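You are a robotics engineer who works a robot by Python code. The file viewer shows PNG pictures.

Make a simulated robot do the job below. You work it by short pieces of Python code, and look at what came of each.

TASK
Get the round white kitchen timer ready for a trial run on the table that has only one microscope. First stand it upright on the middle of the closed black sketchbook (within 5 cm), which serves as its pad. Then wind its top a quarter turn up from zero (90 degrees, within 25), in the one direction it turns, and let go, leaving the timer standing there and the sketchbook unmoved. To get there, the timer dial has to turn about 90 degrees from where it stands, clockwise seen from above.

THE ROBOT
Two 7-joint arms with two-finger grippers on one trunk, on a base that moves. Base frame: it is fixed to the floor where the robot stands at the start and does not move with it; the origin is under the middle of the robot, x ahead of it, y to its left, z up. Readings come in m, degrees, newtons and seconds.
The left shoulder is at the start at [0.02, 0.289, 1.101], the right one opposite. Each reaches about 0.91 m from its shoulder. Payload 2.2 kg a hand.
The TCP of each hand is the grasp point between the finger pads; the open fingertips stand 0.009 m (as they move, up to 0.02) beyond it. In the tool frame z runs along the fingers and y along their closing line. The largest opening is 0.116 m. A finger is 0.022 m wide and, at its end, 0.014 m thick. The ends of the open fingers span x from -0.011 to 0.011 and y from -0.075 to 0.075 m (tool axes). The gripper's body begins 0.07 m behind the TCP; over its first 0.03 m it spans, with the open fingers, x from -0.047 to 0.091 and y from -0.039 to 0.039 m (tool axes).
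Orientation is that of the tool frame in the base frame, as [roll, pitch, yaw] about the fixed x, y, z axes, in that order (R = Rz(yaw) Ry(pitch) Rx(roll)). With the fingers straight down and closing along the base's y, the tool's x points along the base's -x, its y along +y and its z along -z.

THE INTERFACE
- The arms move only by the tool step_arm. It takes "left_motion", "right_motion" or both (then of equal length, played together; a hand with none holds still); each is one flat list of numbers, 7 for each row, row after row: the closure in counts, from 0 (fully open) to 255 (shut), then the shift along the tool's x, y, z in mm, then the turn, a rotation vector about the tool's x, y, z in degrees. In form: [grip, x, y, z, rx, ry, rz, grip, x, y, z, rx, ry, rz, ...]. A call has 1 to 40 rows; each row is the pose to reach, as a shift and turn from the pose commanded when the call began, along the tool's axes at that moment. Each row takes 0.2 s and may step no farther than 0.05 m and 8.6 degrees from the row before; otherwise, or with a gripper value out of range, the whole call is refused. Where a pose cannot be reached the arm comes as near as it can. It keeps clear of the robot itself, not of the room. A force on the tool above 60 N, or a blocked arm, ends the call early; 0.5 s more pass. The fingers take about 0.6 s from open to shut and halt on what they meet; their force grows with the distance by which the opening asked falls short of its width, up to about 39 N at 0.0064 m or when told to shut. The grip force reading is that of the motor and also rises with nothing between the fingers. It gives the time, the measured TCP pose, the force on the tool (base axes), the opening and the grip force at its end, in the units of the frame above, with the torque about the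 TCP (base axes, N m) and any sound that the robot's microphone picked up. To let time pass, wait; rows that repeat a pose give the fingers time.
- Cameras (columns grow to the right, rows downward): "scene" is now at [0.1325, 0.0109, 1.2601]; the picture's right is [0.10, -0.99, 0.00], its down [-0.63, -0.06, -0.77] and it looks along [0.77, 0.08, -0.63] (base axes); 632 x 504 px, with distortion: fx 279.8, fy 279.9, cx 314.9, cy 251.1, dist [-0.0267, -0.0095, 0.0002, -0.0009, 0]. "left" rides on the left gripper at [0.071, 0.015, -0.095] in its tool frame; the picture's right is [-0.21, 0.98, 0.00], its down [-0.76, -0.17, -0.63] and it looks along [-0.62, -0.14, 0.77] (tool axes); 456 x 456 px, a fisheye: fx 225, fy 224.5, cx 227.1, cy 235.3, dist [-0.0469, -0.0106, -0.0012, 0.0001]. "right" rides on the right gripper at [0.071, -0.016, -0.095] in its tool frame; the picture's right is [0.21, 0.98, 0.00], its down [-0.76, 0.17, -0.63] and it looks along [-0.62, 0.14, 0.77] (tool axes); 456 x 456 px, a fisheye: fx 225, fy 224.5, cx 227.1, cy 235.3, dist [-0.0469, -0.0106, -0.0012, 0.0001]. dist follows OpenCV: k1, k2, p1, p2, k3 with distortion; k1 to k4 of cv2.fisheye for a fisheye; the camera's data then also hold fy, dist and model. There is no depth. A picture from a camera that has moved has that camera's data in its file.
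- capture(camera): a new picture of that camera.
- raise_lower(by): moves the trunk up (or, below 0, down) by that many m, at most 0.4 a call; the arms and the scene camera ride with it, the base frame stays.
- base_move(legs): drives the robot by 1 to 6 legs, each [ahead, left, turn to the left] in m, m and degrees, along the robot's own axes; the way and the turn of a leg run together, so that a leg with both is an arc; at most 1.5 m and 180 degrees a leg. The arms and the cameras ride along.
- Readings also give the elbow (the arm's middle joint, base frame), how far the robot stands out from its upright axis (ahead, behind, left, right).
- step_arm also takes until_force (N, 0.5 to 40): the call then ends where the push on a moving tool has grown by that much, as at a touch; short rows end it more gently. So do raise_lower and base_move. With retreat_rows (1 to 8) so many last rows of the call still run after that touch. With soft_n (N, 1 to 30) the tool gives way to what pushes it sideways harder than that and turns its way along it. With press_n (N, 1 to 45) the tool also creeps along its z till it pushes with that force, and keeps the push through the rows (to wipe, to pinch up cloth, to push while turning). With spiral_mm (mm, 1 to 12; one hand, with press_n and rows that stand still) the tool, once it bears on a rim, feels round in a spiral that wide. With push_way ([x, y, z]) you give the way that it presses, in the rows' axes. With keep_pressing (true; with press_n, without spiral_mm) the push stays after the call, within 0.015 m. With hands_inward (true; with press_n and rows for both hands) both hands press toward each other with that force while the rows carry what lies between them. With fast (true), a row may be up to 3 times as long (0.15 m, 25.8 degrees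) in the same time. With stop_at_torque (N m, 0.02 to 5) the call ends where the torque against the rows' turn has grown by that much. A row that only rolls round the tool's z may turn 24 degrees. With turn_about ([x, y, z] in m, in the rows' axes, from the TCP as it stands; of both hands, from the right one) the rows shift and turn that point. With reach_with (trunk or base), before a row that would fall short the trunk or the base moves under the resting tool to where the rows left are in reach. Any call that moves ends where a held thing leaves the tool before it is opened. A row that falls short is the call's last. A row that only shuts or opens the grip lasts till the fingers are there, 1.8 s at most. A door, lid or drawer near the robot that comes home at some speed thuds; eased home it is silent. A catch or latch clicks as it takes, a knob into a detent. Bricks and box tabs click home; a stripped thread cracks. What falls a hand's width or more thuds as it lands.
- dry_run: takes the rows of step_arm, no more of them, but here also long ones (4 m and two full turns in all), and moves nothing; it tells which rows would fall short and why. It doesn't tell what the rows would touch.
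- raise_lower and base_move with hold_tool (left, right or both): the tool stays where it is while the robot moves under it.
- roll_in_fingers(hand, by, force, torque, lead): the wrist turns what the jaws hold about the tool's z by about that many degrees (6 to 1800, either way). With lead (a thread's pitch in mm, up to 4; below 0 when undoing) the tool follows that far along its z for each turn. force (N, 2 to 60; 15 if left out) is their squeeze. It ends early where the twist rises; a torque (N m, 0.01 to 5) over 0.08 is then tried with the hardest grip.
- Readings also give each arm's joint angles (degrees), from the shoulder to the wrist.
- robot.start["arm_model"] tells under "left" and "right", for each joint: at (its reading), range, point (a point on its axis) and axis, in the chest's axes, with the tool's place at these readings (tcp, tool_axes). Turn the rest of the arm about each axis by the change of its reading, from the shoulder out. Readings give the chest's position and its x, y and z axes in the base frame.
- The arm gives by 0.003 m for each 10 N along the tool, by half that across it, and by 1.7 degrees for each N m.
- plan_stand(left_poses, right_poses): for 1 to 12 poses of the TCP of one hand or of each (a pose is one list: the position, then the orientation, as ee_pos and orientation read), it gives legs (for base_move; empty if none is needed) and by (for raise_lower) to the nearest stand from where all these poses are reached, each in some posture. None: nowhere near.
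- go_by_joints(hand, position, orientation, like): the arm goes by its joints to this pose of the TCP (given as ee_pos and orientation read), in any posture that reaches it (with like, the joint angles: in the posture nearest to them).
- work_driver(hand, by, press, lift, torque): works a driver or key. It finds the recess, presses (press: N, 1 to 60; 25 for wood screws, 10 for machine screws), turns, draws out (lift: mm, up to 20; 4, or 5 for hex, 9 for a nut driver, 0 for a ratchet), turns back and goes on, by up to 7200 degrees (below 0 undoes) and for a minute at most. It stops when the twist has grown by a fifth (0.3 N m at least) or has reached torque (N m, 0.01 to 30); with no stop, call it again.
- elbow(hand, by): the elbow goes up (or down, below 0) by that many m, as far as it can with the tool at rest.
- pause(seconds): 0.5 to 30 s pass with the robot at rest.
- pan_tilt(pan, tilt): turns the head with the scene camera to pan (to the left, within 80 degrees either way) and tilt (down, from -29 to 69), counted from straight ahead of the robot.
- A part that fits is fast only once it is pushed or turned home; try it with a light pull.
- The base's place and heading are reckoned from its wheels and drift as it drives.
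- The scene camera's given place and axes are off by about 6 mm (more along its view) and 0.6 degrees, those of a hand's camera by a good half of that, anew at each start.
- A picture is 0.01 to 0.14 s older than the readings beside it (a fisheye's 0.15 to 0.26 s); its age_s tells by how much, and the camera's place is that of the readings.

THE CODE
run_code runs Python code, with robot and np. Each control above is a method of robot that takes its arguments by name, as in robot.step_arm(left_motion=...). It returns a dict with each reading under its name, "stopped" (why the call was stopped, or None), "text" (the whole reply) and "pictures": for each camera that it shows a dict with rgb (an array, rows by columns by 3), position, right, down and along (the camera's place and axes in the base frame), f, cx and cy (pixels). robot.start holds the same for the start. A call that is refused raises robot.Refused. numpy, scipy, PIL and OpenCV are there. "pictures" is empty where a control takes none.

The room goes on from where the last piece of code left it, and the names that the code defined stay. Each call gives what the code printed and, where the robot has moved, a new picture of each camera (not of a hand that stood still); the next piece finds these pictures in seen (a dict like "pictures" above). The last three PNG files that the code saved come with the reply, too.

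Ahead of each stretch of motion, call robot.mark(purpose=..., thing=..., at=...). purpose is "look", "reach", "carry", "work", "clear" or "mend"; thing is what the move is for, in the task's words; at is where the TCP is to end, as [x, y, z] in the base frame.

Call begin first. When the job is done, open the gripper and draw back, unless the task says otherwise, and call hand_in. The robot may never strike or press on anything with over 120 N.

Request:
begin()

```text
The code runs in /workdir/runs/start0.
time_s: 0.0
left_ee_pos: [0.5058, 0.3843, 0.9978]
left_orientation: [-179.8, -0.1, -179.9]
left_contact_force: [0.1, -0.1, -0.9]
left_wrist_torque: [0.01, -0.04, -0.01]
left_grip_width: 0.1148
left_grip_force: 0.1
left_joint angles: [150.4, 9.4, -6.2, 99.0, -6.6, -50.5, -5.9]
left_elbow: [0.222, 0.3542, 1.3992]
right_ee_pos: [0.3919, -0.0828, 1.0501]
right_orientation: [-180.0, -0.1, -179.8]
right_contact_force: [0.0, -0.7, 0.1]
right_wrist_torque: [-0.01, -0.02, 0.04]
right_grip_width: 0.1146
right_grip_force: 0.1
right_joint angles: [159.8, 0.7, 35.5, 110.9, -15.2, -53.7, 42.7]
right_elbow: [0.1681, -0.2736, 1.4336]
trunk travel left (down, up): [-0.244, 0.246]
robot x, y, heading: [0.0037, 0.0029, 0.1]
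stands out: [0.555, 0.291, 0.461, 0.356]
chest position: [0.004, 0.0018, 1.1001]
chest axes: [[1.0, 0.0, -0.0036], [0.0, 1.0, -0.0014], [0.0036, 0.0014, 1.0]]
head pan, tilt: [5.8, 39.1]
at 0 s; pictures: scene, right, left
```

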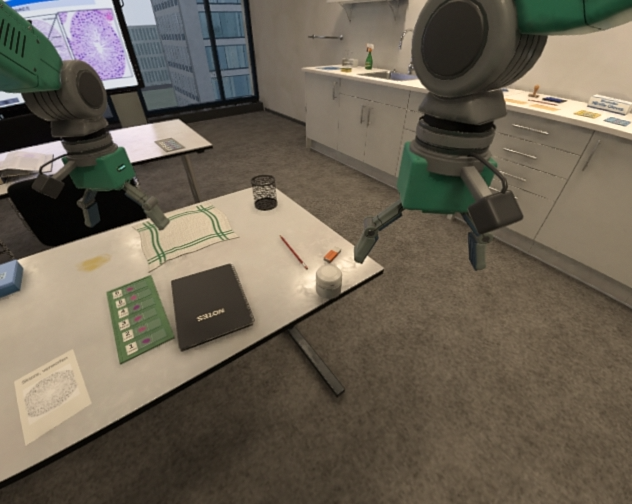

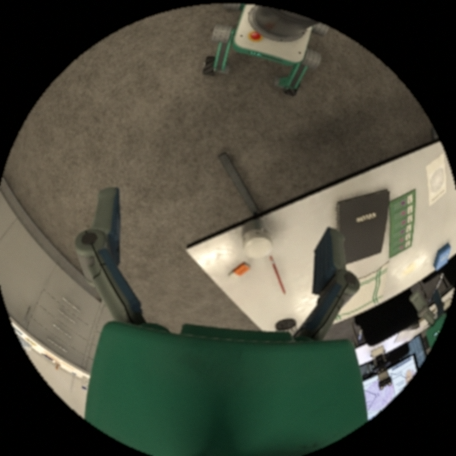

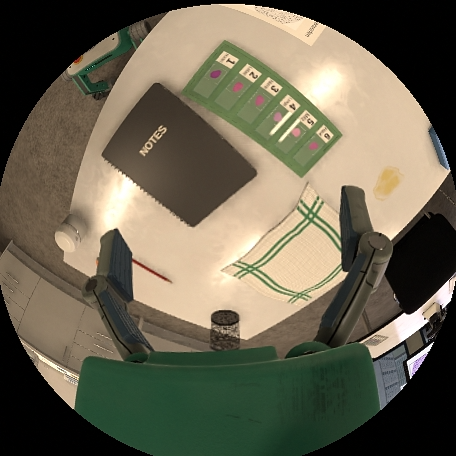

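```python
from PIL import Image
import cv2
st=robot.start
print(st.keys())
for k,p in st['pictures'].items():
    print(k,{a:(b if a!='rgb' else b.shape) for a,b in p.items()})
print(st['arm_model'])
def crop(p,x0,y0,x1,y1,s,name):
    im=Image.fromarray(np.asarray(p['rgb']).astype(np.uint8)).crop((x0,y0,x1,y1))
    im=im.resize(((x1-x0)*s,(y1-y0)*s),Image.BICUBIC); im.save(name)
P=st['pictures']
crop(P['scene'],280,220,400,320,8,'a.png')
crop(P['right'],200,190,320,310,8,'b.png')
crop(P['scene'],0,0,632,504,2,'c.png')
```

```text
dict_keys(['stopped', 'text', 'time_s', 'left_ee_pos', 'left_orientation', 'left_contact_force', 'left_wrist_torque', 'left_grip_width', 'left_grip_force', 'left_joint angles', 'left_elbow', 'right_ee_pos', 'right_orientation', 'right_contact_force', 'right_wrist_torque', 'right_grip_width', 'right_grip_force', 'right_joint angles', 'right_elbow', 'trunk travel left (down, up)', 'robot x, y, heading', 'stands out', 'chest position', 'chest axes', 'head pan, tilt', 'pictures', 'arm_model'])
scene {'position': array([0.1325, 0.0109, 1.2601]), 'right': array([ 0.1011, -0.9949,  0.0011]), 'down': array([-0.6302, -0.0649, -0.7737]), 'along': array([ 0.7698,  0.0776, -0.6335]), 'f': 279.8, 'cx': 314.9, 'cy': 251.1, 'fy': 279.9, 'dist': array([-0.0267, -0.0095,  0.0002, -0.0009,  0.    ]), 'model': 'radial', 'age_s': 0.04, 'rgb': (504, 632, 3)}
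right {'position': array([ 0.3216, -0.0995,  1.1453]), 'right': array([-2.150e-01,  9.766e-01, -2.000e-04]), 'down': array([0.7575, 0.1669, 0.6312]), 'along': array([ 0.6165,  0.1355, -0.7756]), 'f': 225.0, 'cx': 227.1, 'cy': 235.3, 'fy': 224.5, 'dist': array([-0.0469, -0.0106, -0.0012,  0.0001]), 'model': 'fisheye', 'age_s': 0.209, 'rgb': (456, 456, 3)}
left {'position': array([0.4378, 0.4001, 1.0934]), 'right': array([ 0.2153,  0.9765, -0.002 ]), 'down': array([ 0.7566, -0.1655,  0.6326]), 'along': array([ 0.6174, -0.1377, -0.7745]), 'f': 225.0, 'cx': 227.1, 'cy': 235.3, 'fy': 224.5, 'dist': array([-0.0469, -0.0106, -0.0012,  0.0001]), 'model': 'fisheye', 'age_s': 0.242, 'rgb': (456, 456, 3)}
{'left': {'at': [150.44, 9.44, -6.19, 98.97, -6.57, -50.55, -5.9], 'range': [[-66.0, 170.0], [-23.0, 147.0], [-147.0, 147.0], [2.0, 144.0], [-164.0, 164.0], [-115.0, 115.0], [-172.0, 172.0]], 'point': [[0.0161, 0.2141, 0.0014], [0.0161, 0.287, 0.0015], [0.0689, 0.3048, 0.0954], [0.2189, 0.3496, 0.2988], [0.321, 0.3638, 0.2551], [0.4974, 0.3822, 0.1111], [0.4977, 0.3823, 0.0561]], 'axis': [[0.0, -1.0, -0.0014], [-0.8716, -0.0007, 0.4903], [-0.4836, -0.1627, -0.86], [-0.174, 0.9808, -0.0877], [-0.7719, -0.0805, 0.6306], [0.1028, -0.9947, -0.0011], [-0.006, -0.0018, 1.0]], 'slides': [False, False, False, False, False, False, False], 'tcp': [0.4987, 0.3825, -0.0966], 'tool_axes': [[-1.0, 0.0, -0.006], [0.0, 1.0, 0.0018], [0.006, 0.0018, -1.0]]}, 'right': {'at': [159.84, 0.73, 35.54, 110.86, -15.19, -53.72, 42.72], 'range': [[-66.0, 170.0], [-23.0, 147.0], [-147.0, 147.0], [2.0, 144.0], [-164.0, 164.0], [-115.0, 115.0], [-172.0, 172.0]], 'point': [[0.0161, -0.2172, 0.0008], [0.0161, -0.2902, 0.0007], [0.0533, -0.2917, 0.1033], [0.1643, -0.2771, 0.3343], [0.2468, -0.212, 0.2957], [0.3829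, -0.0867, 0.1616], [0.3832, -0.0866, 0.1066]], 'axis': [[0.0, -1.0, -0.0014], [0.9399, 0.0005, -0.3413], [0.3413, -0.0141, 0.9398], [-0.5429, 0.8133, 0.2093], [0.5955, 0.5485, -0.587], [0.679, -0.7341, 0.0028], [0.0063, 0.0019, -1.0]], 'slides': [False, False, False, False, False, False, False], 'tcp': [0.3842, -0.0863, -0.046], 'tool_axes': [[-1.0, -0.0009, -0.0063], [-0.0009, 1.0, 0.0019], [0.0063, 0.0019, -1.0]]}}
at 0 s; pictures: a.png, b.png, c.png
```

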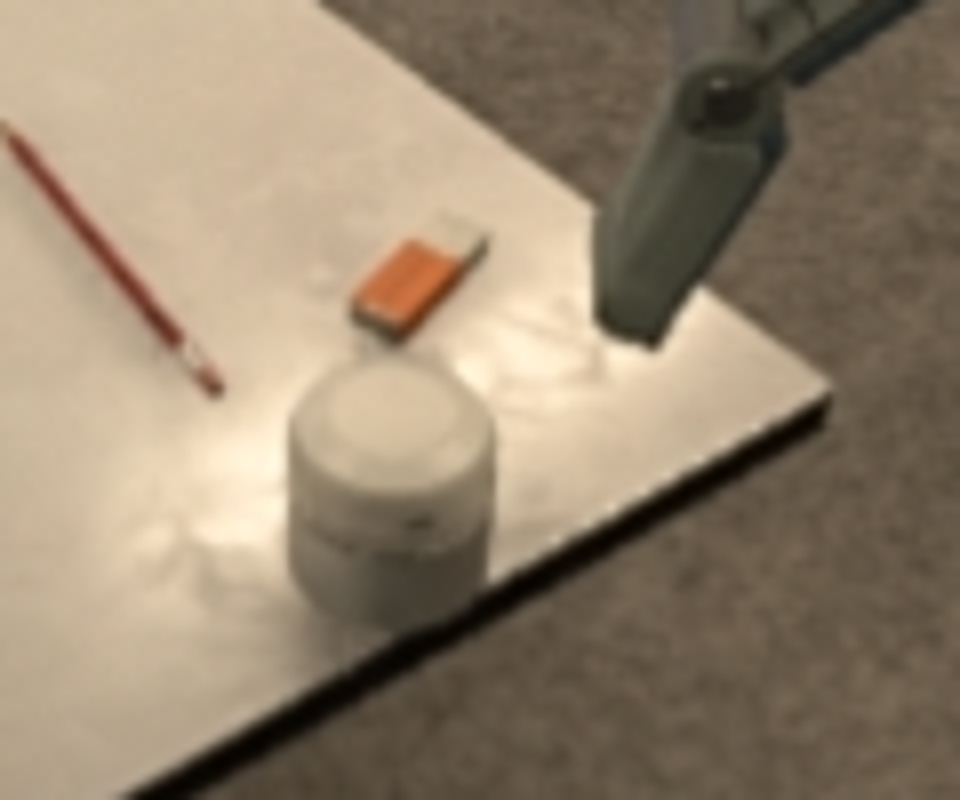

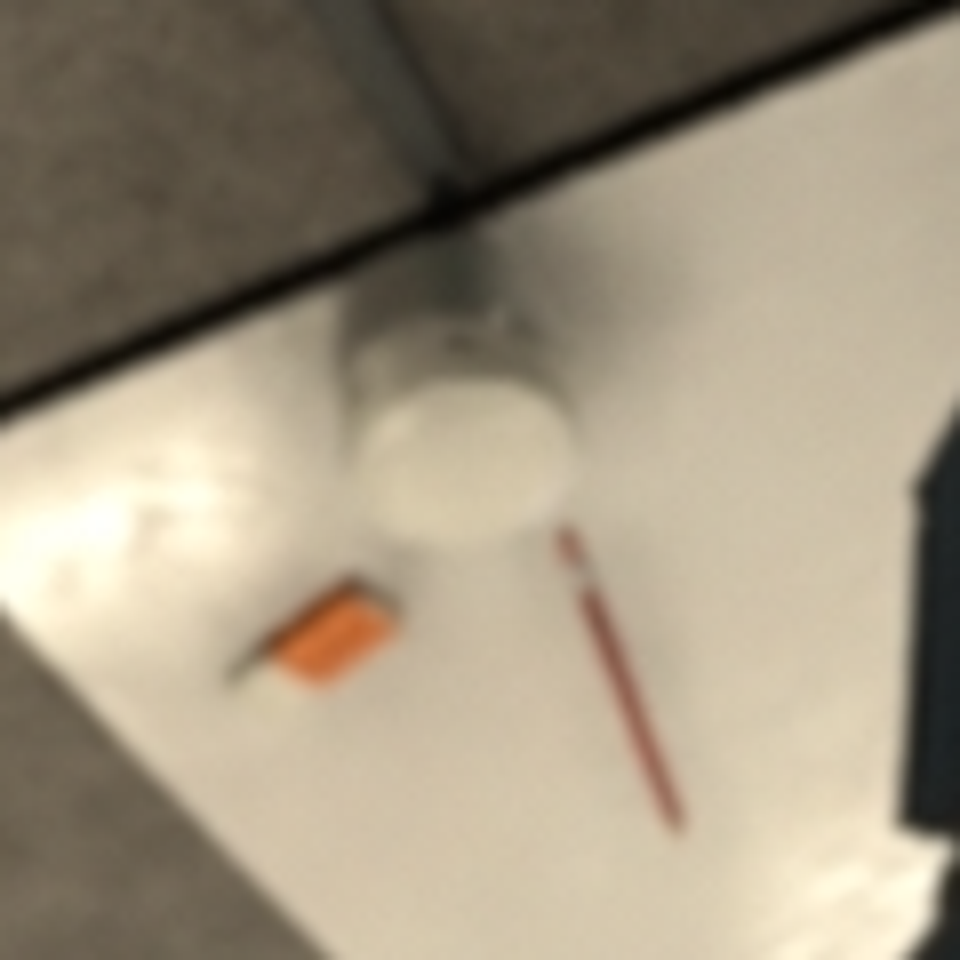

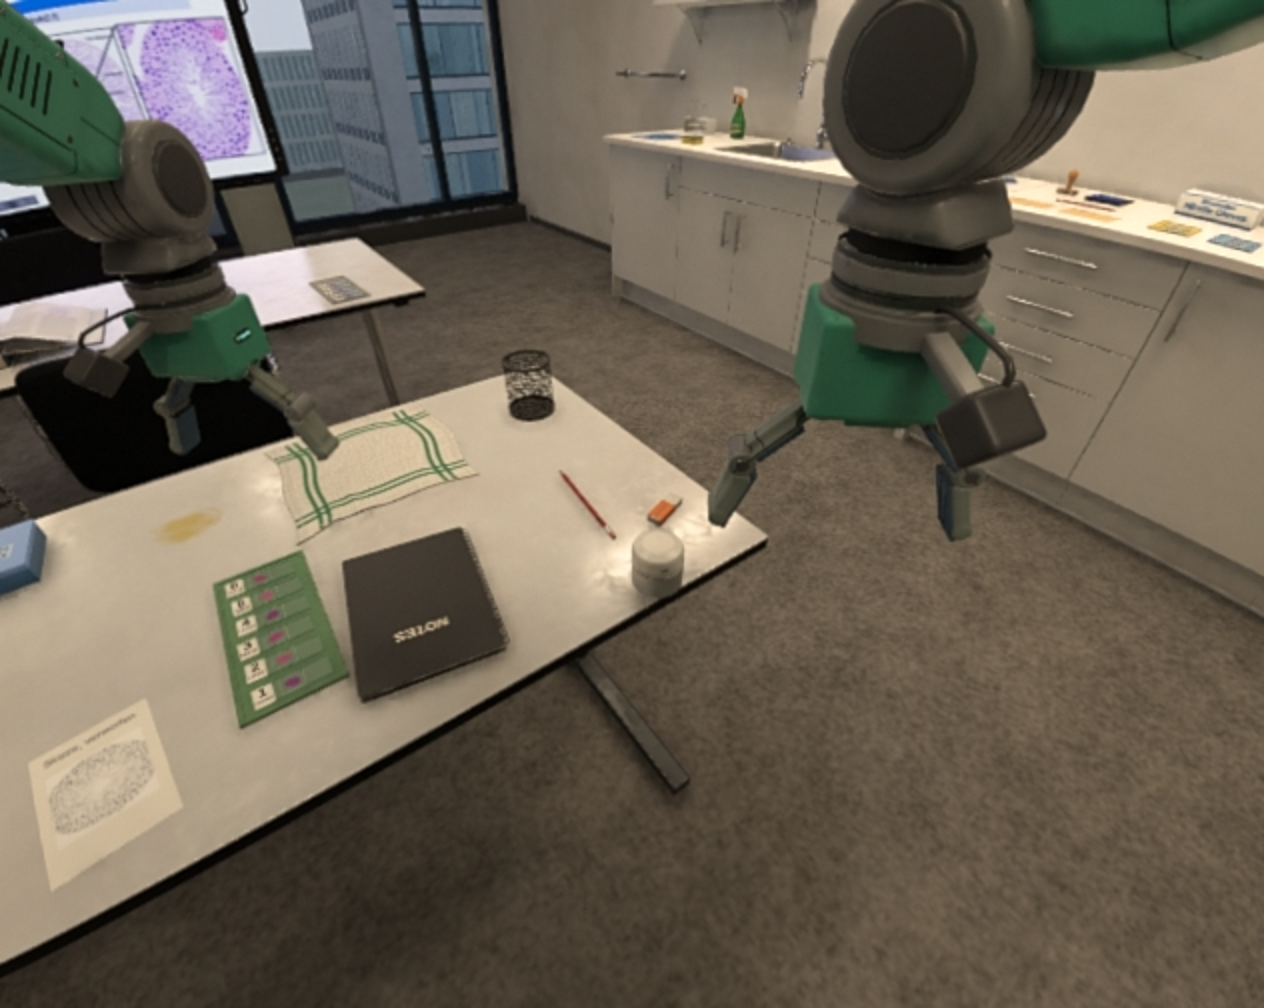

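```python
from scipy.spatial.transform import Rotation as Rot
from scipy.optimize import least_squares
def Kmat(p): return np.array([[p['f'],0,p['cx']],[0,p.get('fy',p['f']),p['cy']],[0,0,1.]])
def Rcam(p):
    M=np.array([p['right'],p['down'],p['along']]).T
    u,s,v=np.linalg.svd(M); return u@v
def ray(p,uv):
    pt=np.array([[uv]],dtype=np.float64)
    if p['model']=='fisheye':
        x=(uv[0]-p['cx'])/p['f']; y=(uv[1]-p['cy'])/p['fy']; td=np.hypot(x,y); k=p['dist']; t=td
        for i in range(30):
            f=t*(1+k[0]*t**2+k[1]*t**4+k[2]*t**6+k[3]*t**8)-td
            t-=f/(1+3*k[0]*t**2+5*k[1]*t**4+7*k[2]*t**6+9*k[3]*t**8)
        d=np.array([np.sin(t)*x/td,np.sin(t)*y/td,np.cos(t)])
    else:
        n=cv2.undistortPoints(pt,Kmat(p),np.array(p['dist']))[0,0]; d=np.array([n[0],n[1],1.])
    d=Rcam(p)@d; return np.array(p['position']),d/np.linalg.norm(d)
def proj(p,X):
    X=np.atleast_2d(X); c=(X-p['position'])@Rcam(p)
    if p['model']=='fisheye':
        r=np.hypot(c[:,0],c[:,1]); t=np.arctan2(r,c[:,2]); k=p['dist']
        td=t*(1+k[0]*t**2+k[1]*t**4+k[2]*t**6+k[3]*t**8)
        return np.c_[p['cx']+p['f']*td*c[:,0]/r,p['cy']+p['fy']*td*c[:,1]/r]
    return cv2.projectPoints(c.reshape(-1,1,3),np.zeros(3),np.zeros(3),Kmat(p),np.array(p['dist']))[0].reshape(-1,2)
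def tri(obs):
    A=np.zeros((3,3));b=np.zeros(3);rs=[]
    for p,uv in obs:
        o,d=ray(p,uv);M=np.eye(3)-np.outer(d,d);A+=M;b+=M@o;rs.append((o,M))
    X=np.linalg.solve(A,b); return X,[round(float(np.linalg.norm(M@(X-o))),4) for o,M in rs]
def onz(p,uv,z):
    o,d=ray(p,uv); return o+d*(z-o[2])/d[2]
np.set_printoptions(precision=4,suppress=True)
crop(P['scene'],160,250,270,360,8,'a.png')
crop(P['left'],90,70,270,240,5,'b.png')
crop(P['right'],320,170,430,280,8,'c.png')
```

```text
at 0 s; pictures: a.png, b.png, c.png
```

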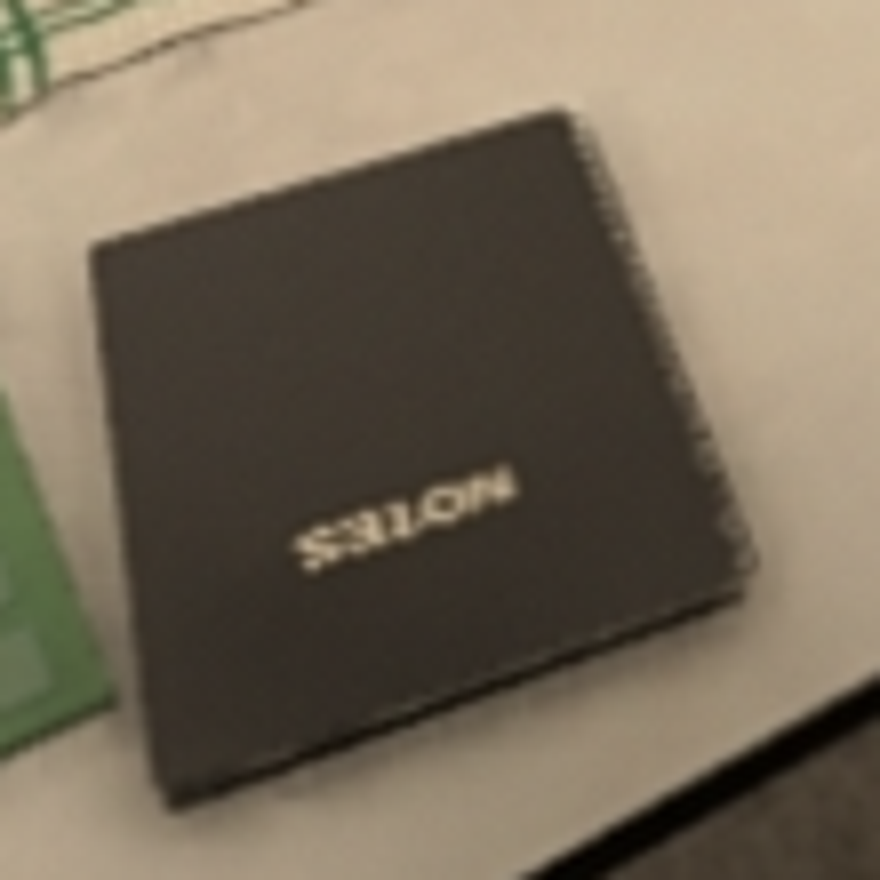

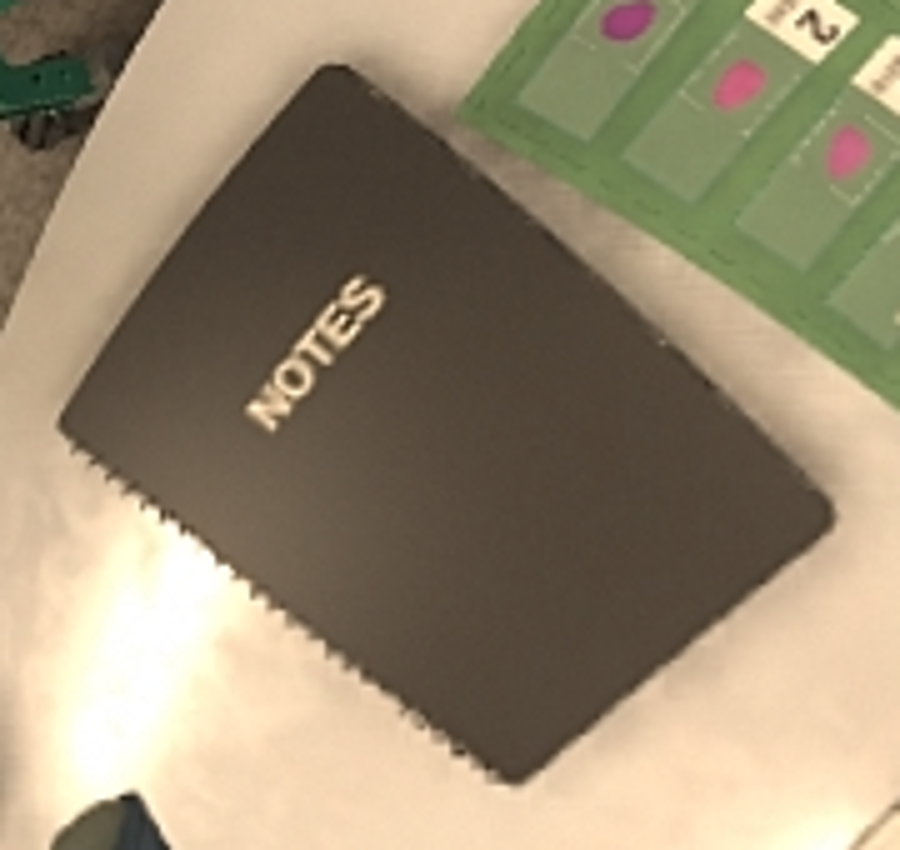

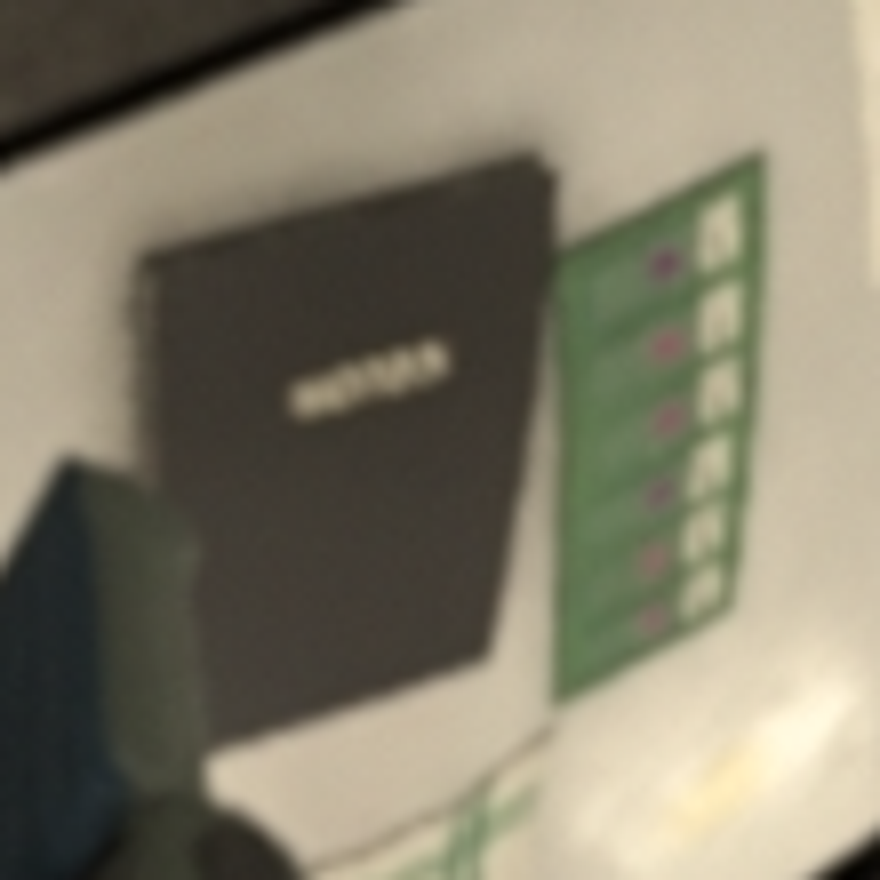

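```python
def c2(x0,y0,s): return lambda x,y:(x0+x/s-0.5,y0+y/s-0.5)
S=c2(160,250,8);L=c2(90,70,5);Rr=c2(320,170,8)
sc,le,ri=P['scene'],P['left'],P['right']
cs={}
cs['nearleft']=tri([(sc,S(155,785)),(le,L(335,55)),(ri,Rr(558,172))])
cs['farleft']=tri([(sc,S(88,245)),(le,L(842,515)),(ri,Rr(490,657))])
cs['farright']=tri([(sc,S(567,105)),(le,L(513,790))])
cs['nearright']=tri([(sc,S(745,575)),(le,L(55,425)),(ri,Rr(148,275))])
cs['notes']=tri([(sc,S(405,517)),(le,L(316,355)),(ri,Rr(368,380))])
cs['slide1']=tri([(sc,(146,340.5)),(le,L(628,20)),(ri,Rr(665,263))])
cs['traycorner']=tri([(sc,S(118,700)),(le,L(455,110)),(ri,Rr(555,255))])
S2=c2(280,220,8);R2=c2(200,190,8)
cs['timer top']=tri([(sc,S2(393,408)),(ri,R2(468,470)),(le,(64,241))])
cs['eraser']=tri([(sc,S2(408,283)),(ri,R2(335,640))])
cs['pencil end']=tri([(sc,S2(218,388)),(ri,R2(565,530))])
cs['table corner']=tri([(sc,S2(832,388)),(ri,(187,248))])
for k,v in cs.items(): print(k,v)
crop(P['left'],40,200,110,270,10,'b.png')
```

```text
nearleft (array([0.4046, 0.3054, 0.7701]), [0.0005, 0.0047, 0.0051])
farleft (array([0.5855, 0.4175, 0.7647]), [0.0016, 0.0009, 0.0021])
farright (array([0.6591, 0.2865, 0.7723]), [0.0029, 0.0029])
nearright (array([0.4805, 0.1763, 0.7731]), [0.0021, 0.0012, 0.0028])
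notes (array([0.4918, 0.2738, 0.7702]), [0.003, 0.0013, 0.0033])
slide1 (array([0.4183, 0.3868, 0.7607]), [0.0011, 0.0033, 0.0042])
traycorner (array([0.4329, 0.3325, 0.7603]), [0.0009, 0.0035, 0.0043])
timer top (array([0.5968, 0.0245, 0.8233]), [0.0019, 0.0016, 0.0005])
eraser (array([0.7302, 0.0276, 0.7591]), [0.0006, 0.0006])
pencil end (array([0.6744, 0.0871, 0.7536]), [0.0005, 0.0005])
table corner (array([ 0.6872, -0.1152,  0.76  ]), [0.0013, 0.0013])
at 0 s; pictures: b.png
```

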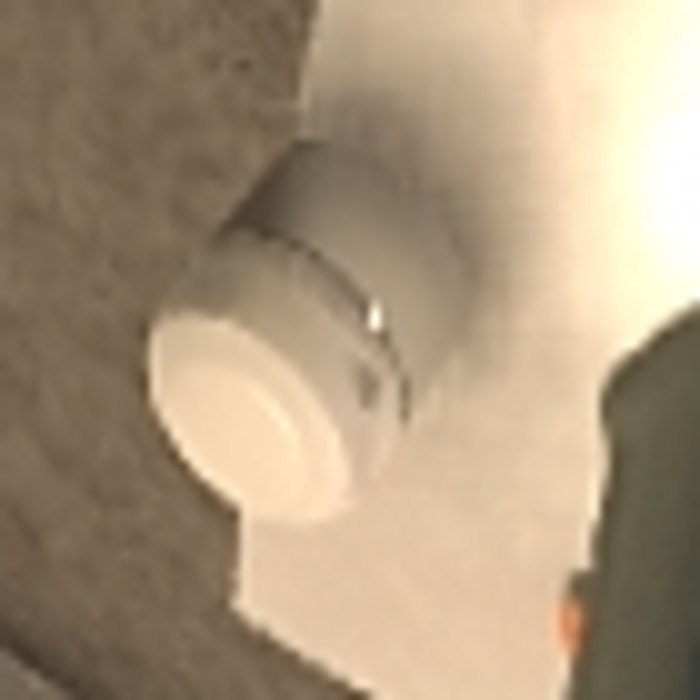

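```python
robot.mark(purpose="look",thing="table that has only one microscope",at=list(map(float,st['left_ee_pos'])))
r=robot.pan_tilt(pan=50,tilt=36)
print(r['text'])
p=robot.capture(camera='scene')['pictures']['scene']
sc2=p
crop(p,0,0,632,504,2,'c.png')
```

```text
time_s: 1.5
left_ee_pos: [0.5061, 0.3842, 0.9979]
left_orientation: [-179.8, -0.1, -179.9]
left_contact_force: [-0.9, -0.8, -0.3]
left_wrist_torque: [0.0, 0.03, -0.03]
left_grip_width: 0.1148
left_grip_force: 0.1
left_joint angles: [150.4, 9.5, -6.2, 98.9, -6.5, -50.7, -5.9]
left_elbow: [0.225, 0.3508, 1.3982]
right_ee_pos: [0.3922, -0.0828, 1.0498]
right_orientation: [-180.0, -0.1, -179.8]
right_contact_force: [-0.2, 0.4, 0.2]
right_wrist_torque: [0.01, -0.01, 0.01]
right_grip_width: 0.1146
right_grip_force: 0.0
right_joint angles: [159.8, 0.7, 35.5, 110.8, -15.2, -53.8, 42.7]
right_elbow: [0.1744, -0.274, 1.4348]
trunk travel left (down, up): [-0.244, 0.246]
robot x, y, heading: [0.0037, 0.0029, 0.1]
stands out: [0.555, 0.291, 0.461, 0.356]
chest position: [0.004, 0.0018, 1.1001]
chest axes: [[1.0, 0.0, -0.0036], [0.0, 1.0, -0.0015], [0.0036, 0.0015, 1.0]]
head pan, tilt: [50.0, 35.9]
at 2 s; pictures: scene, c.png
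```

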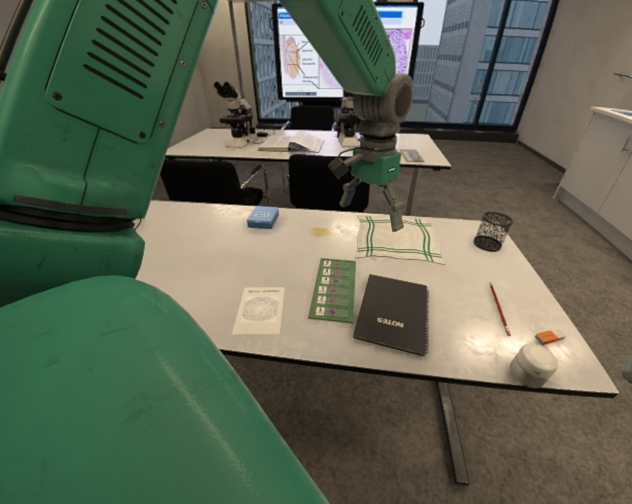

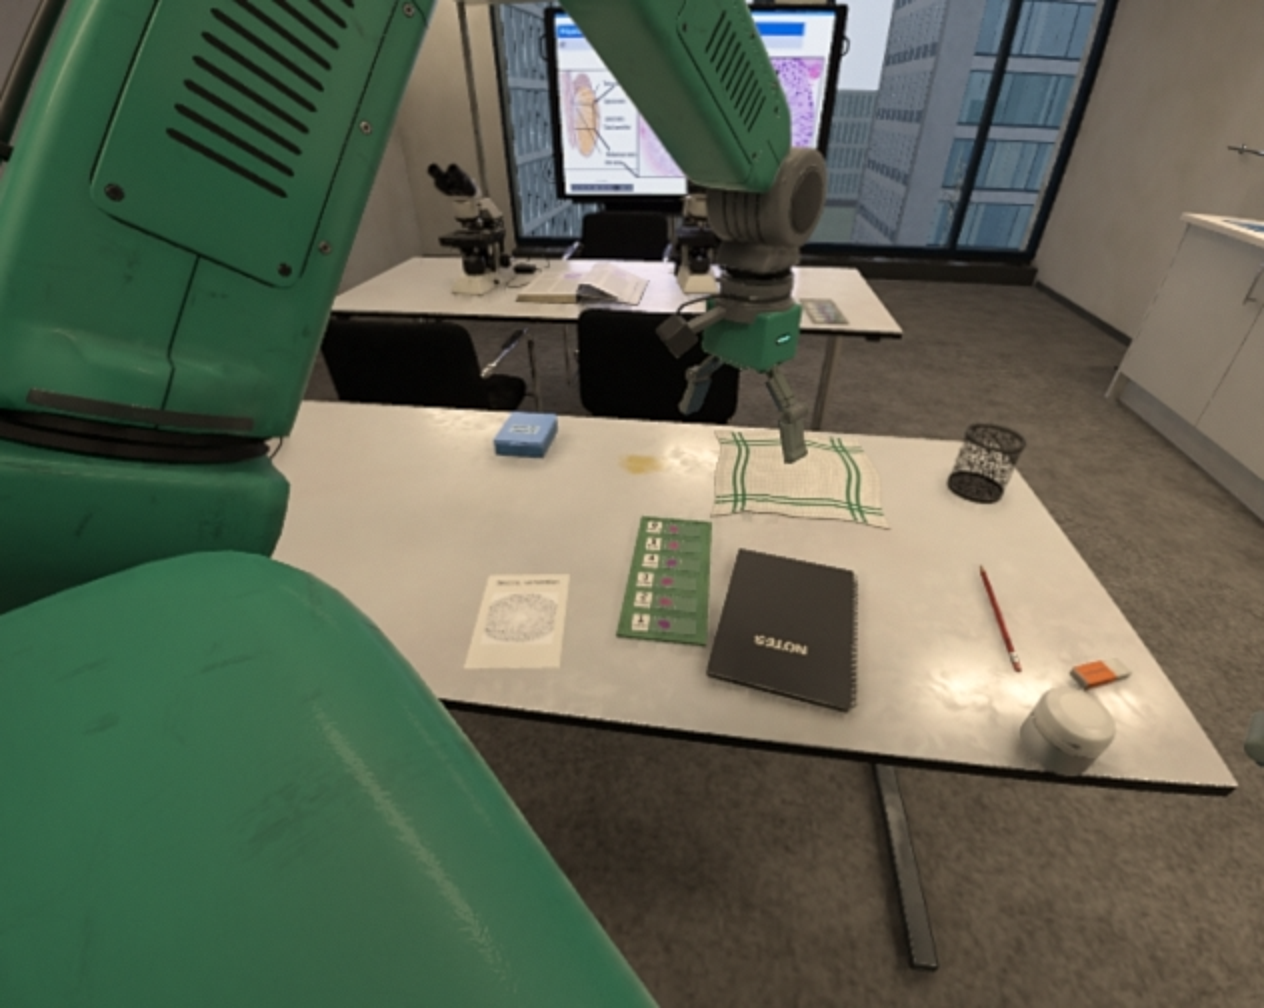

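```python
from PIL import ImageDraw
def overlay(p,box,s,circles,name):
    x0,y0,x1,y1=box
    im=Image.fromarray(np.asarray(p['rgb']).astype(np.uint8)).crop(box).resize(((x1-x0)*s,(y1-y0)*s),Image.BICUBIC)
    d=ImageDraw.Draw(im)
    for (cx,cy,z,rad,col) in circles:
        a=np.linspace(0,2*np.pi,73)
        uv=proj(p,np.c_[cx+rad*np.cos(a),cy+rad*np.sin(a),np.full_like(a,z)])
        for u,v in uv:
            x,y=(u+0.5-x0)*s,(v+0.5-y0)*s; d.ellipse([x-1,y-1,x+1,y+1],fill=col)
    if name: im.save(name)
    return im
T=(0.5968,0.0245)
circ=[(*T,0.759,0.03,'red'),(*T,0.79,0.03,'lime'),(*T,0.815,0.03,'blue'),(*T,0.823,0.02,'yellow')]
ims=[overlay(sc,(305,252,355,302),10,circ,None),overlay(sc2,(509,340,559,390),10,circ,None),overlay(le,(45,207,95,257),10,circ,None),overlay(ri,(232,212,282,262),10,circ,None)]
W=Image.new('RGB',(1000,1000))
for i,im in enumerate(ims): W.paste(im,((i%2)*500,(i//2)*500))
W.save('a.png')
def Rof(o): return Rot.from_euler('xyz',o,degrees=True)
def rows_to(p0,R0,poses,grips):
    out=[]
    for (p,R),g in zip(poses,grips):
        out+= [float(g)]+list(map(float,R0.inv().apply(np.array(p)-p0)*1000))+list(map(float,(R0.inv()*R).as_rotvec(degrees=True)))
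    return out
last=r
p0=np.array(last['left_ee_pos']);R0=Rof(last['left_orientation'])
Rd=Rof([180,0,180])
Bc=np.mean([cs[k][0] for k in ['nearleft','farleft','farright','nearright']],axis=0);print(Bc)
poses=[([*T,0.89],Rd),([*T,0.81],Rd),([*T,0.86],Rd),([Bc[0],Bc[1],0.86],Rd),([Bc[0],Bc[1],0.82],Rd),([Bc[0],Bc[1],0.82],Rof([180,0,85]))]
print(robot.dry_run(left_motion=rows_to(p0,R0,poses,[0]*6))['text'])
```

```text
[0.5324 0.2964 0.77  ]
every row is in reach
at 2 s; pictures: scene, a.png
```

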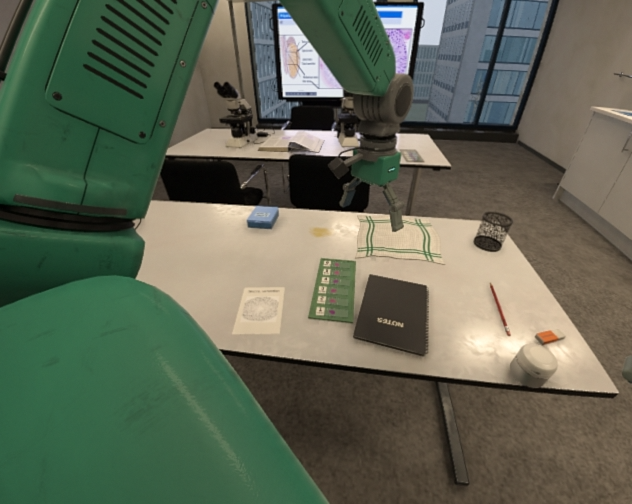

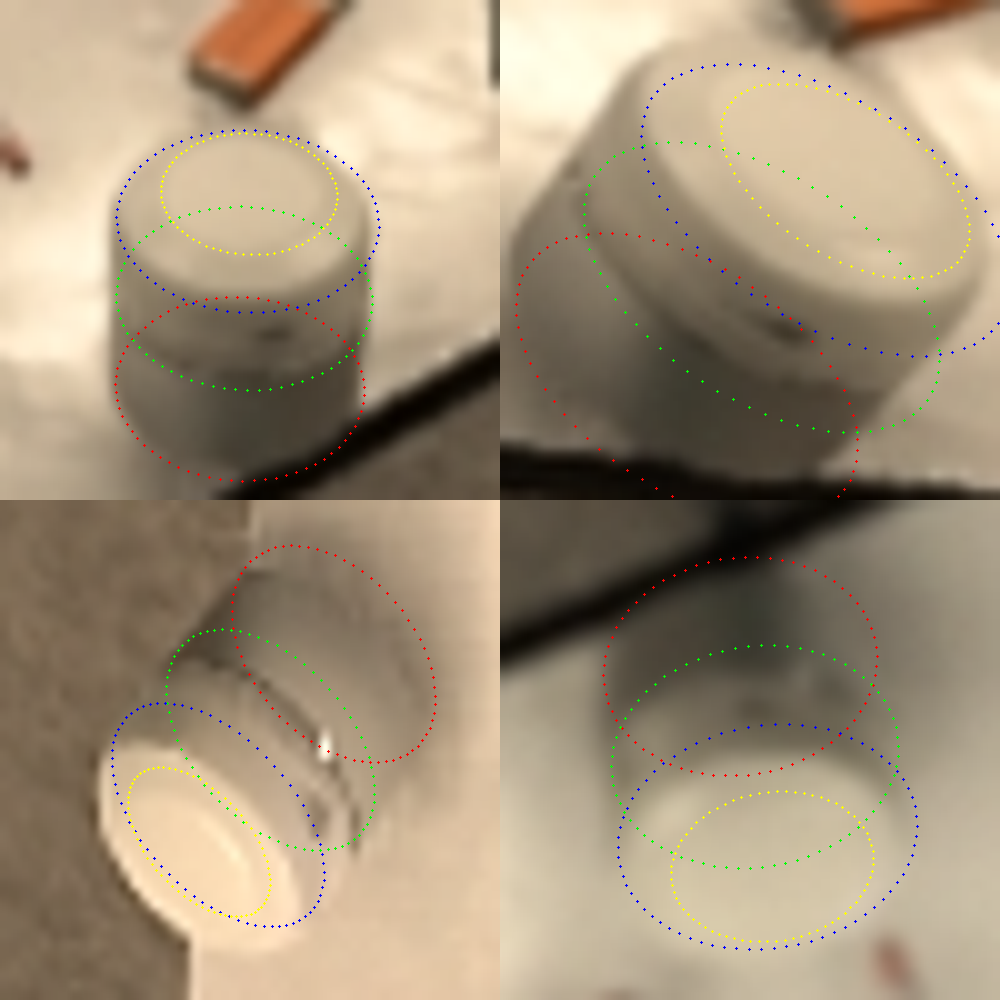

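```python
from scipy.spatial.transform import Slerp
def ease(n): 
    t=np.arange(1,n+1)/n; return 0.5-0.5*np.cos(np.pi*t)
def bez(pts,s):
    pts=[np.array(q,float) for q in pts]
    while len(pts)>1: pts=[(1-s)*a+s*b for a,b in zip(pts[:-1],pts[1:])]
    return pts[0]
def path(p0,R0,pts,R1,n):
    sl=Slerp([0,1],Rot.concatenate([R0,R1]))
    ss=np.linspace(0,1,200);Q=np.array([bez([p0]+pts,s) for s in ss]);Ls=np.r_[0,np.cumsum(np.linalg.norm(np.diff(Q,axis=0),axis=1))]+1e-9*ss
    return [(bez([p0]+pts,np.interp(e*Ls[-1],Ls,ss)),sl(min(e,1))) for e in ease(n)]
def show(r,h='left'):
    print('stopped',r['stopped'])
    for l in r['text'].split('\n'):
        if l.startswith(('right' if h=='left' else 'left' if h=='right' else '##')) or l.startswith(('chest axes','stands out','trunk','head')): continue
        print(l)
tgt=[0.599,0.0255,0.885]
robot.mark(purpose="reach",thing="round white kitchen timer",at=[0.599,0.0255,0.818])
poses=path(p0,R0,[[0.59,0.06,0.97],tgt],Rd,14)
last=robot.step_arm(left_motion=rows_to(p0,R0,poses,[0]*14))
show(last)
le2=robot.capture(camera='left')['pictures']['left']
sc3=robot.capture(camera='scene')['pictures']['scene']
ri3=robot.capture(camera='right')['pictures']['right']
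crop(le2,130,70,300,240,6,'a.png')
crop(sc3,0,0,632,504,2,'c.png')
```

```text
stopped None
time_s: 5.5
left_ee_pos: [0.5978, 0.0268, 0.8865]
left_orientation: [-179.9, -0.1, -179.9]
left_contact_force: [0.0, 0.4, 0.3]
left_wrist_torque: [0.02, -0.01, 0.0]
left_grip_width: 0.1148
left_grip_force: 0.2
left_joint angles: [120.2, -15.5, 22.4, 62.9, -14.0, -57.4, 32.1]
left_elbow: [0.3356, 0.1829, 1.2513]
left joints allow a turn about the tool's z of: [220.0, -40.0]
robot x, y, heading: [0.0037, 0.0029, 0.1]
chest position: [0.0042, 0.0003, 1.1005]
at 6 s; pictures: scene, left, a.png, c.png
```

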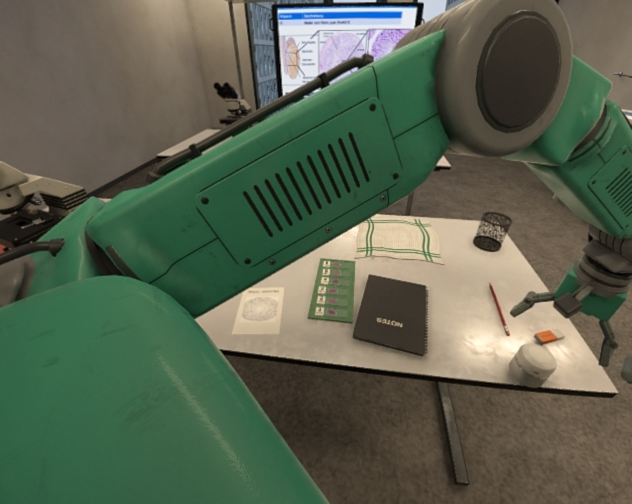

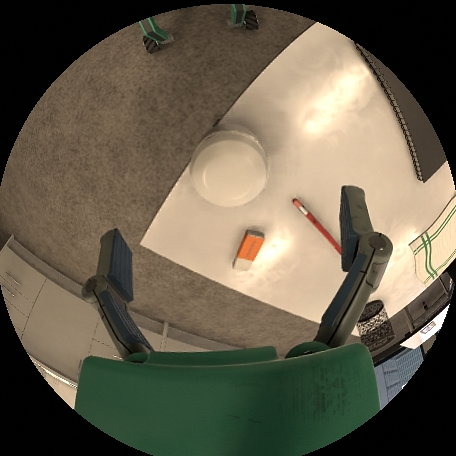

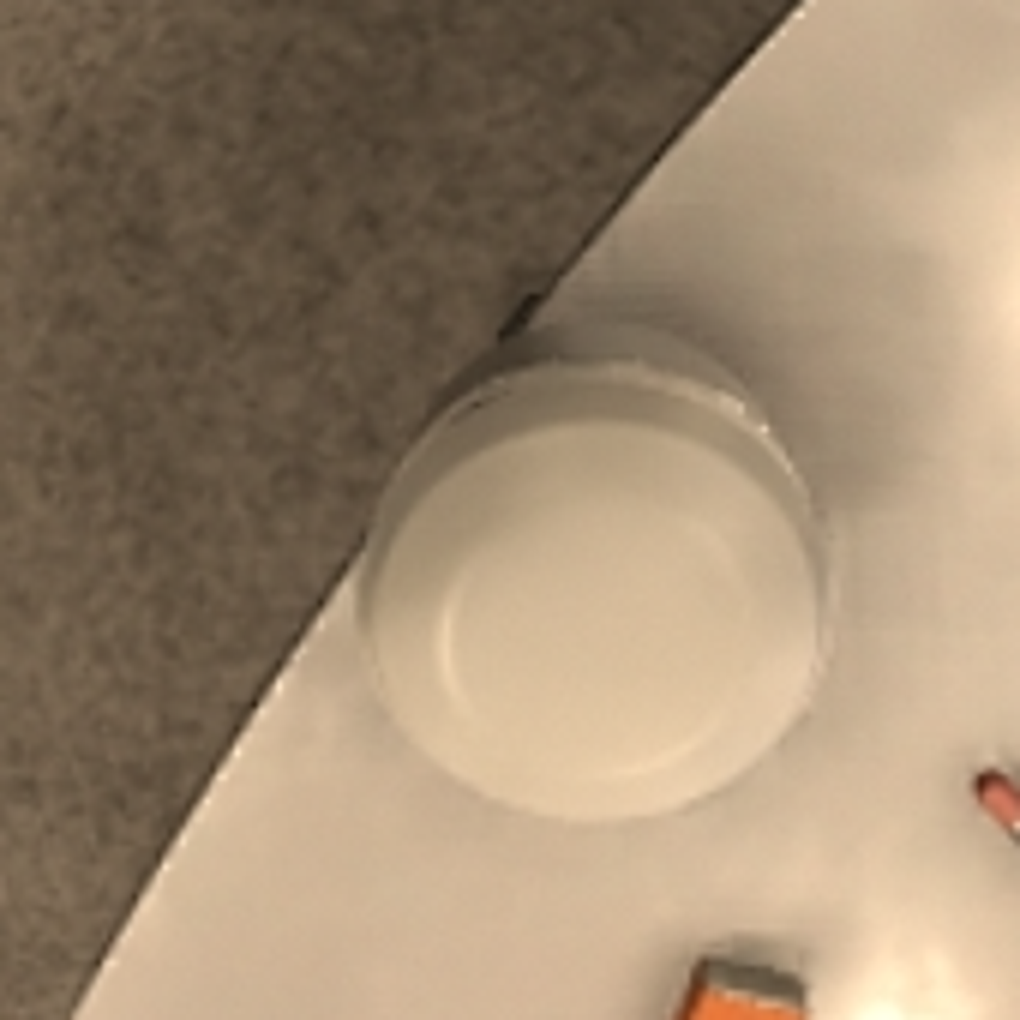

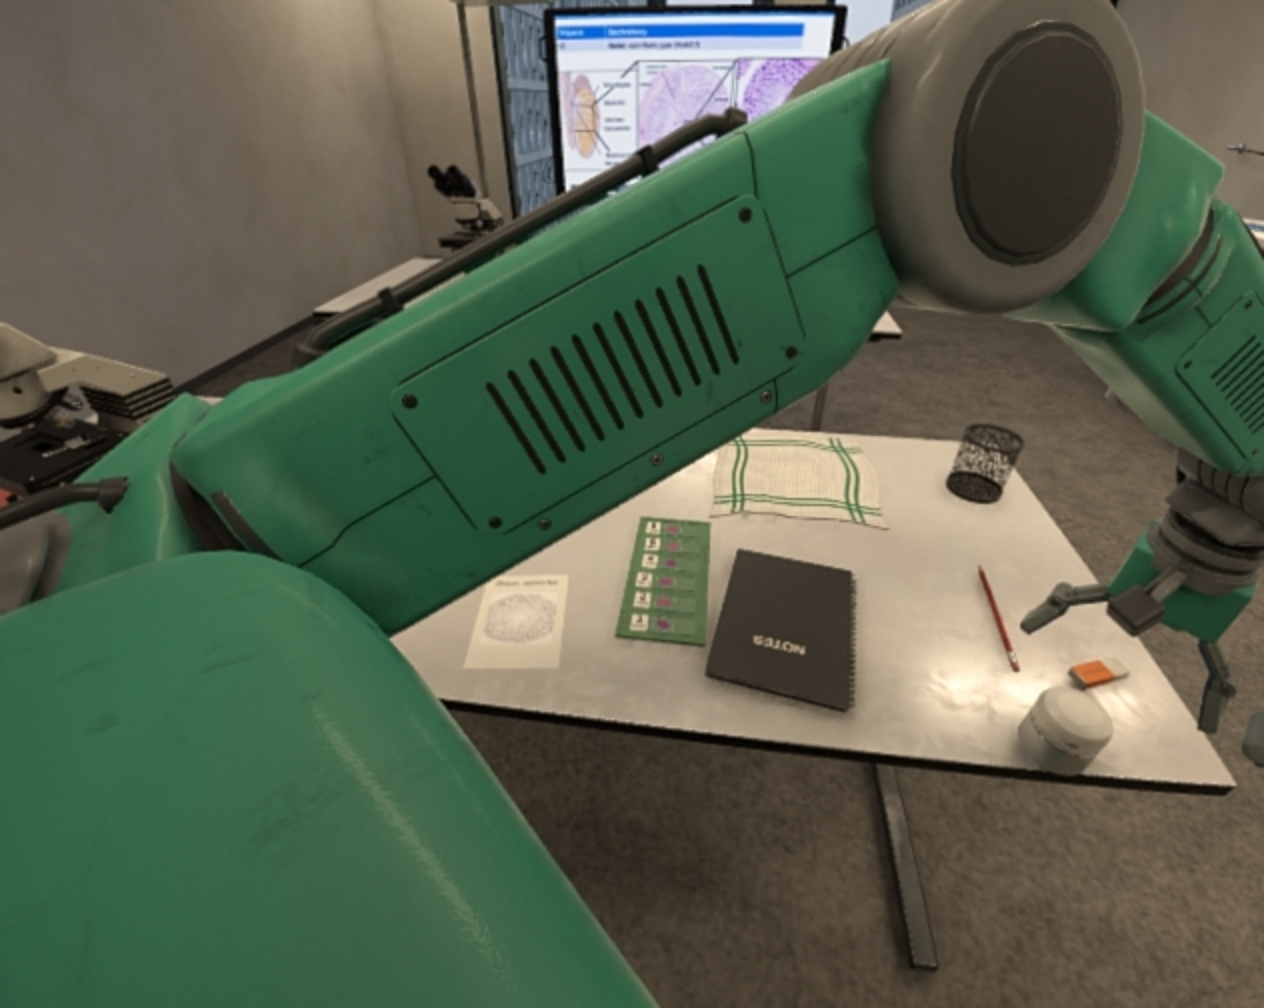

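```python
A=c2(130,70,6); L0=c2(40,200,10)
print('table pts')
print(tri([(le2,(140.5,245)),(le,L0(233,603)),(ri,(187,248)),(sc,S2(832,388))]))
print(tri([(le2,(140.5,245)),(le,L0(233,603))]))
print(tri([(le2,(294,200.5)),(ri,R2(565,530)),(sc,S2(218,388))]))
# shoulder circle of the top (bright region edge) in both left pictures
o2=[A(*q) for q in [(600,420),(520,432),(450,472),(395,550),(375,630),(400,720),(480,795),(590,820),(700,797),(780,730),(815,640),(795,530),(740,465),(670,428)]]
o1=[L0(*q) for q in [(148,350),(160,318),(200,312),(260,337),(320,395),(352,460),(345,508),(300,524),(240,508),(175,440)]]
s2=[A(*q) for q in [(600,366),(520,375),(450,410),(680,380),(740,408),(790,465),(820,540)]]
s1=[L0(*q) for q in [(235,232),(290,243),(340,280),(378,320),(403,385),(406,420)]]
def res(x):
    cx,cy,z1,r1,z2,r2=x;out=[]
    for p,pts,z,rad in [(le2,o2,z1,r1),(le,o1,z1,r1),(le2,s2,z2,r2),(le,s1,z2,r2)]:
        for q in pts:
            X=onz(p,q,z); out.append(np.hypot(X[0]-cx,X[1]-cy)-rad)
    return out
f=least_squares(res,[0.598,0.025,0.82,0.028,0.795,0.03]);print(f.x,np.std(f.fun))
cx,cy,z1,r1,z2,r2=f.x
circ=[(cx,cy,0.76,0.028,'red'),(cx,cy,z2,r2,'lime'),(cx,cy,z1,r1,'blue')]
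overlay(le2,(180,115,280,215),9,circ,'a.png')
def enh(ps,box,s,name=None,lo=1,hi=99):
    a=np.mean([np.asarray(p['rgb']).astype(float) for p in ps],axis=0)[box[1]:box[3],box[0]:box[2]]
    l,h=np.percentile(a,lo),np.percentile(a,hi);a=np.clip((a-l)/(h-l),0,1)*255
    im=Image.fromarray(a.astype(np.uint8)).resize((a.shape[1]*s,a.shape[0]*s),Image.LANCZOS)
    if name: im.save(name)
    return im
W=Image.new('RGB',(1200,600))
W.paste(enh([sc3],(503,335,563,395),10),(0,0));W.paste(enh([le],(45,208,95,258),12),(600,0));W.save('b.png')
```

```text
table pts
(array([ 0.6854, -0.1149,  0.7656]), [0.0036, 0.0024, 0.0037, 0.0022])
(array([ 0.6847, -0.1115,  0.771 ]), [0.0009, 0.0009])
(array([0.6731, 0.0883, 0.7545]), [0.003, 0.0018, 0.0014])
[0.595  0.0278 0.8271 0.0282 0.8054 0.0314] 0.0009195239002991775
at 6 s; pictures: a.png, b.png
```

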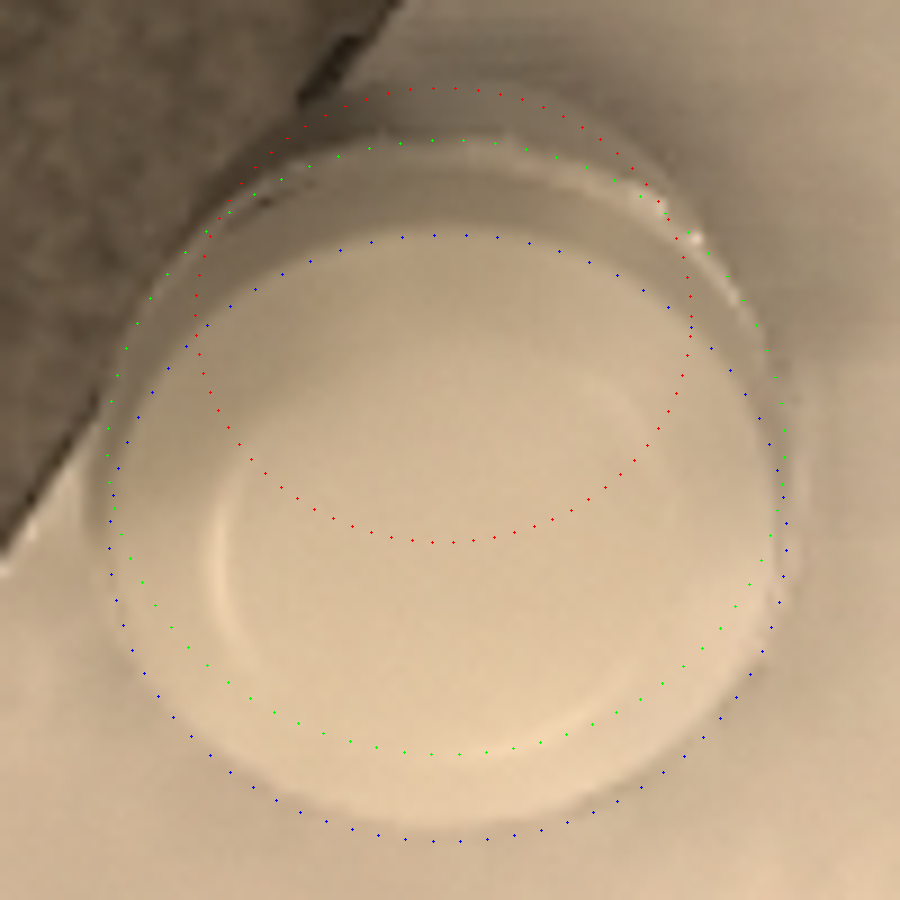

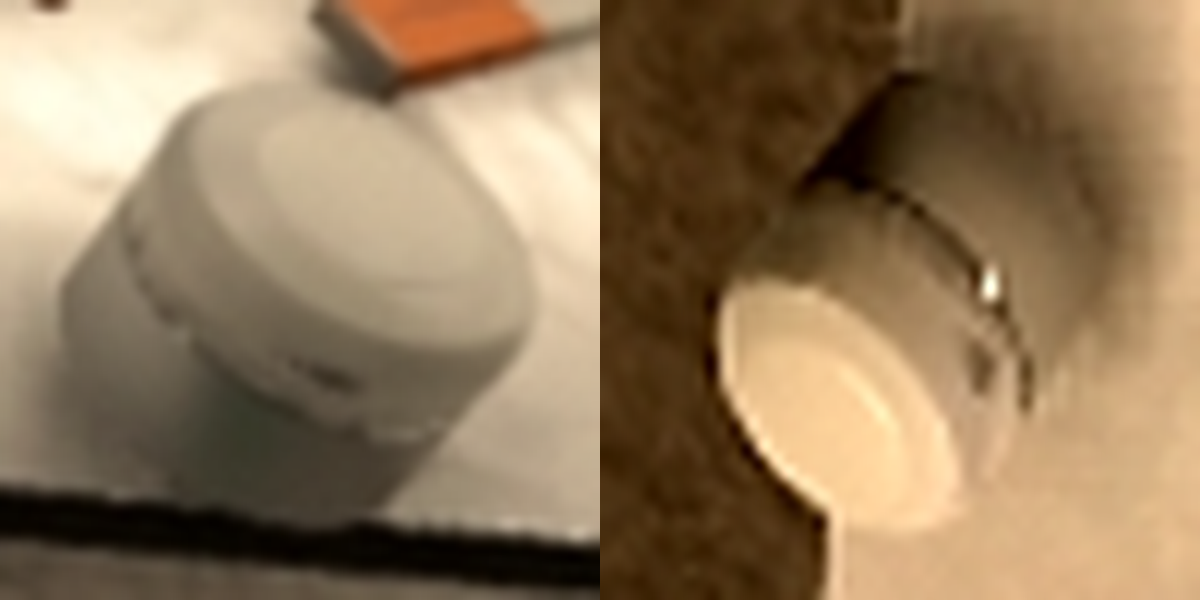

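```python
def ortho(p,z,xr=(0.3,1.05),yr=(-0.17,0.68),res=0.001):
    xs=np.arange(xr[1],xr[0],-res);ys=np.arange(yr[1],yr[0],-res)
    Y,X=np.meshgrid(ys,xs);uv=proj(p,np.c_[X.ravel(),Y.ravel(),np.full(X.size,z)]).astype(np.float32)
    return cv2.remap(np.asarray(p['rgb']).astype(np.uint8),uv[:,0].reshape(X.shape),uv[:,1].reshape(X.shape),cv2.INTER_CUBIC)
O={k:ortho(p,0.76) for k,p in dict(sc=sc,sc2=sc2,sc3=sc3,le=le,le2=le2,ri=ri,ri3=ri3).items()}
Image.fromarray(np.hstack([O['sc2'],O['le']])).save('a.png')
Image.fromarray(np.hstack([O['ri'],O['le2']])).save('b.png')
W=Image.new('RGB',(1600,800))
W.paste(enh([sc3],(499,265,632,398),6,lo=0,hi=100),(0,0));W.paste(enh([ri3],(190,200,350,360),5,lo=0,hi=100),(800,0));W.save('c.png')
```

```text
at 6 s; pictures: a.png, b.png, c.png
```

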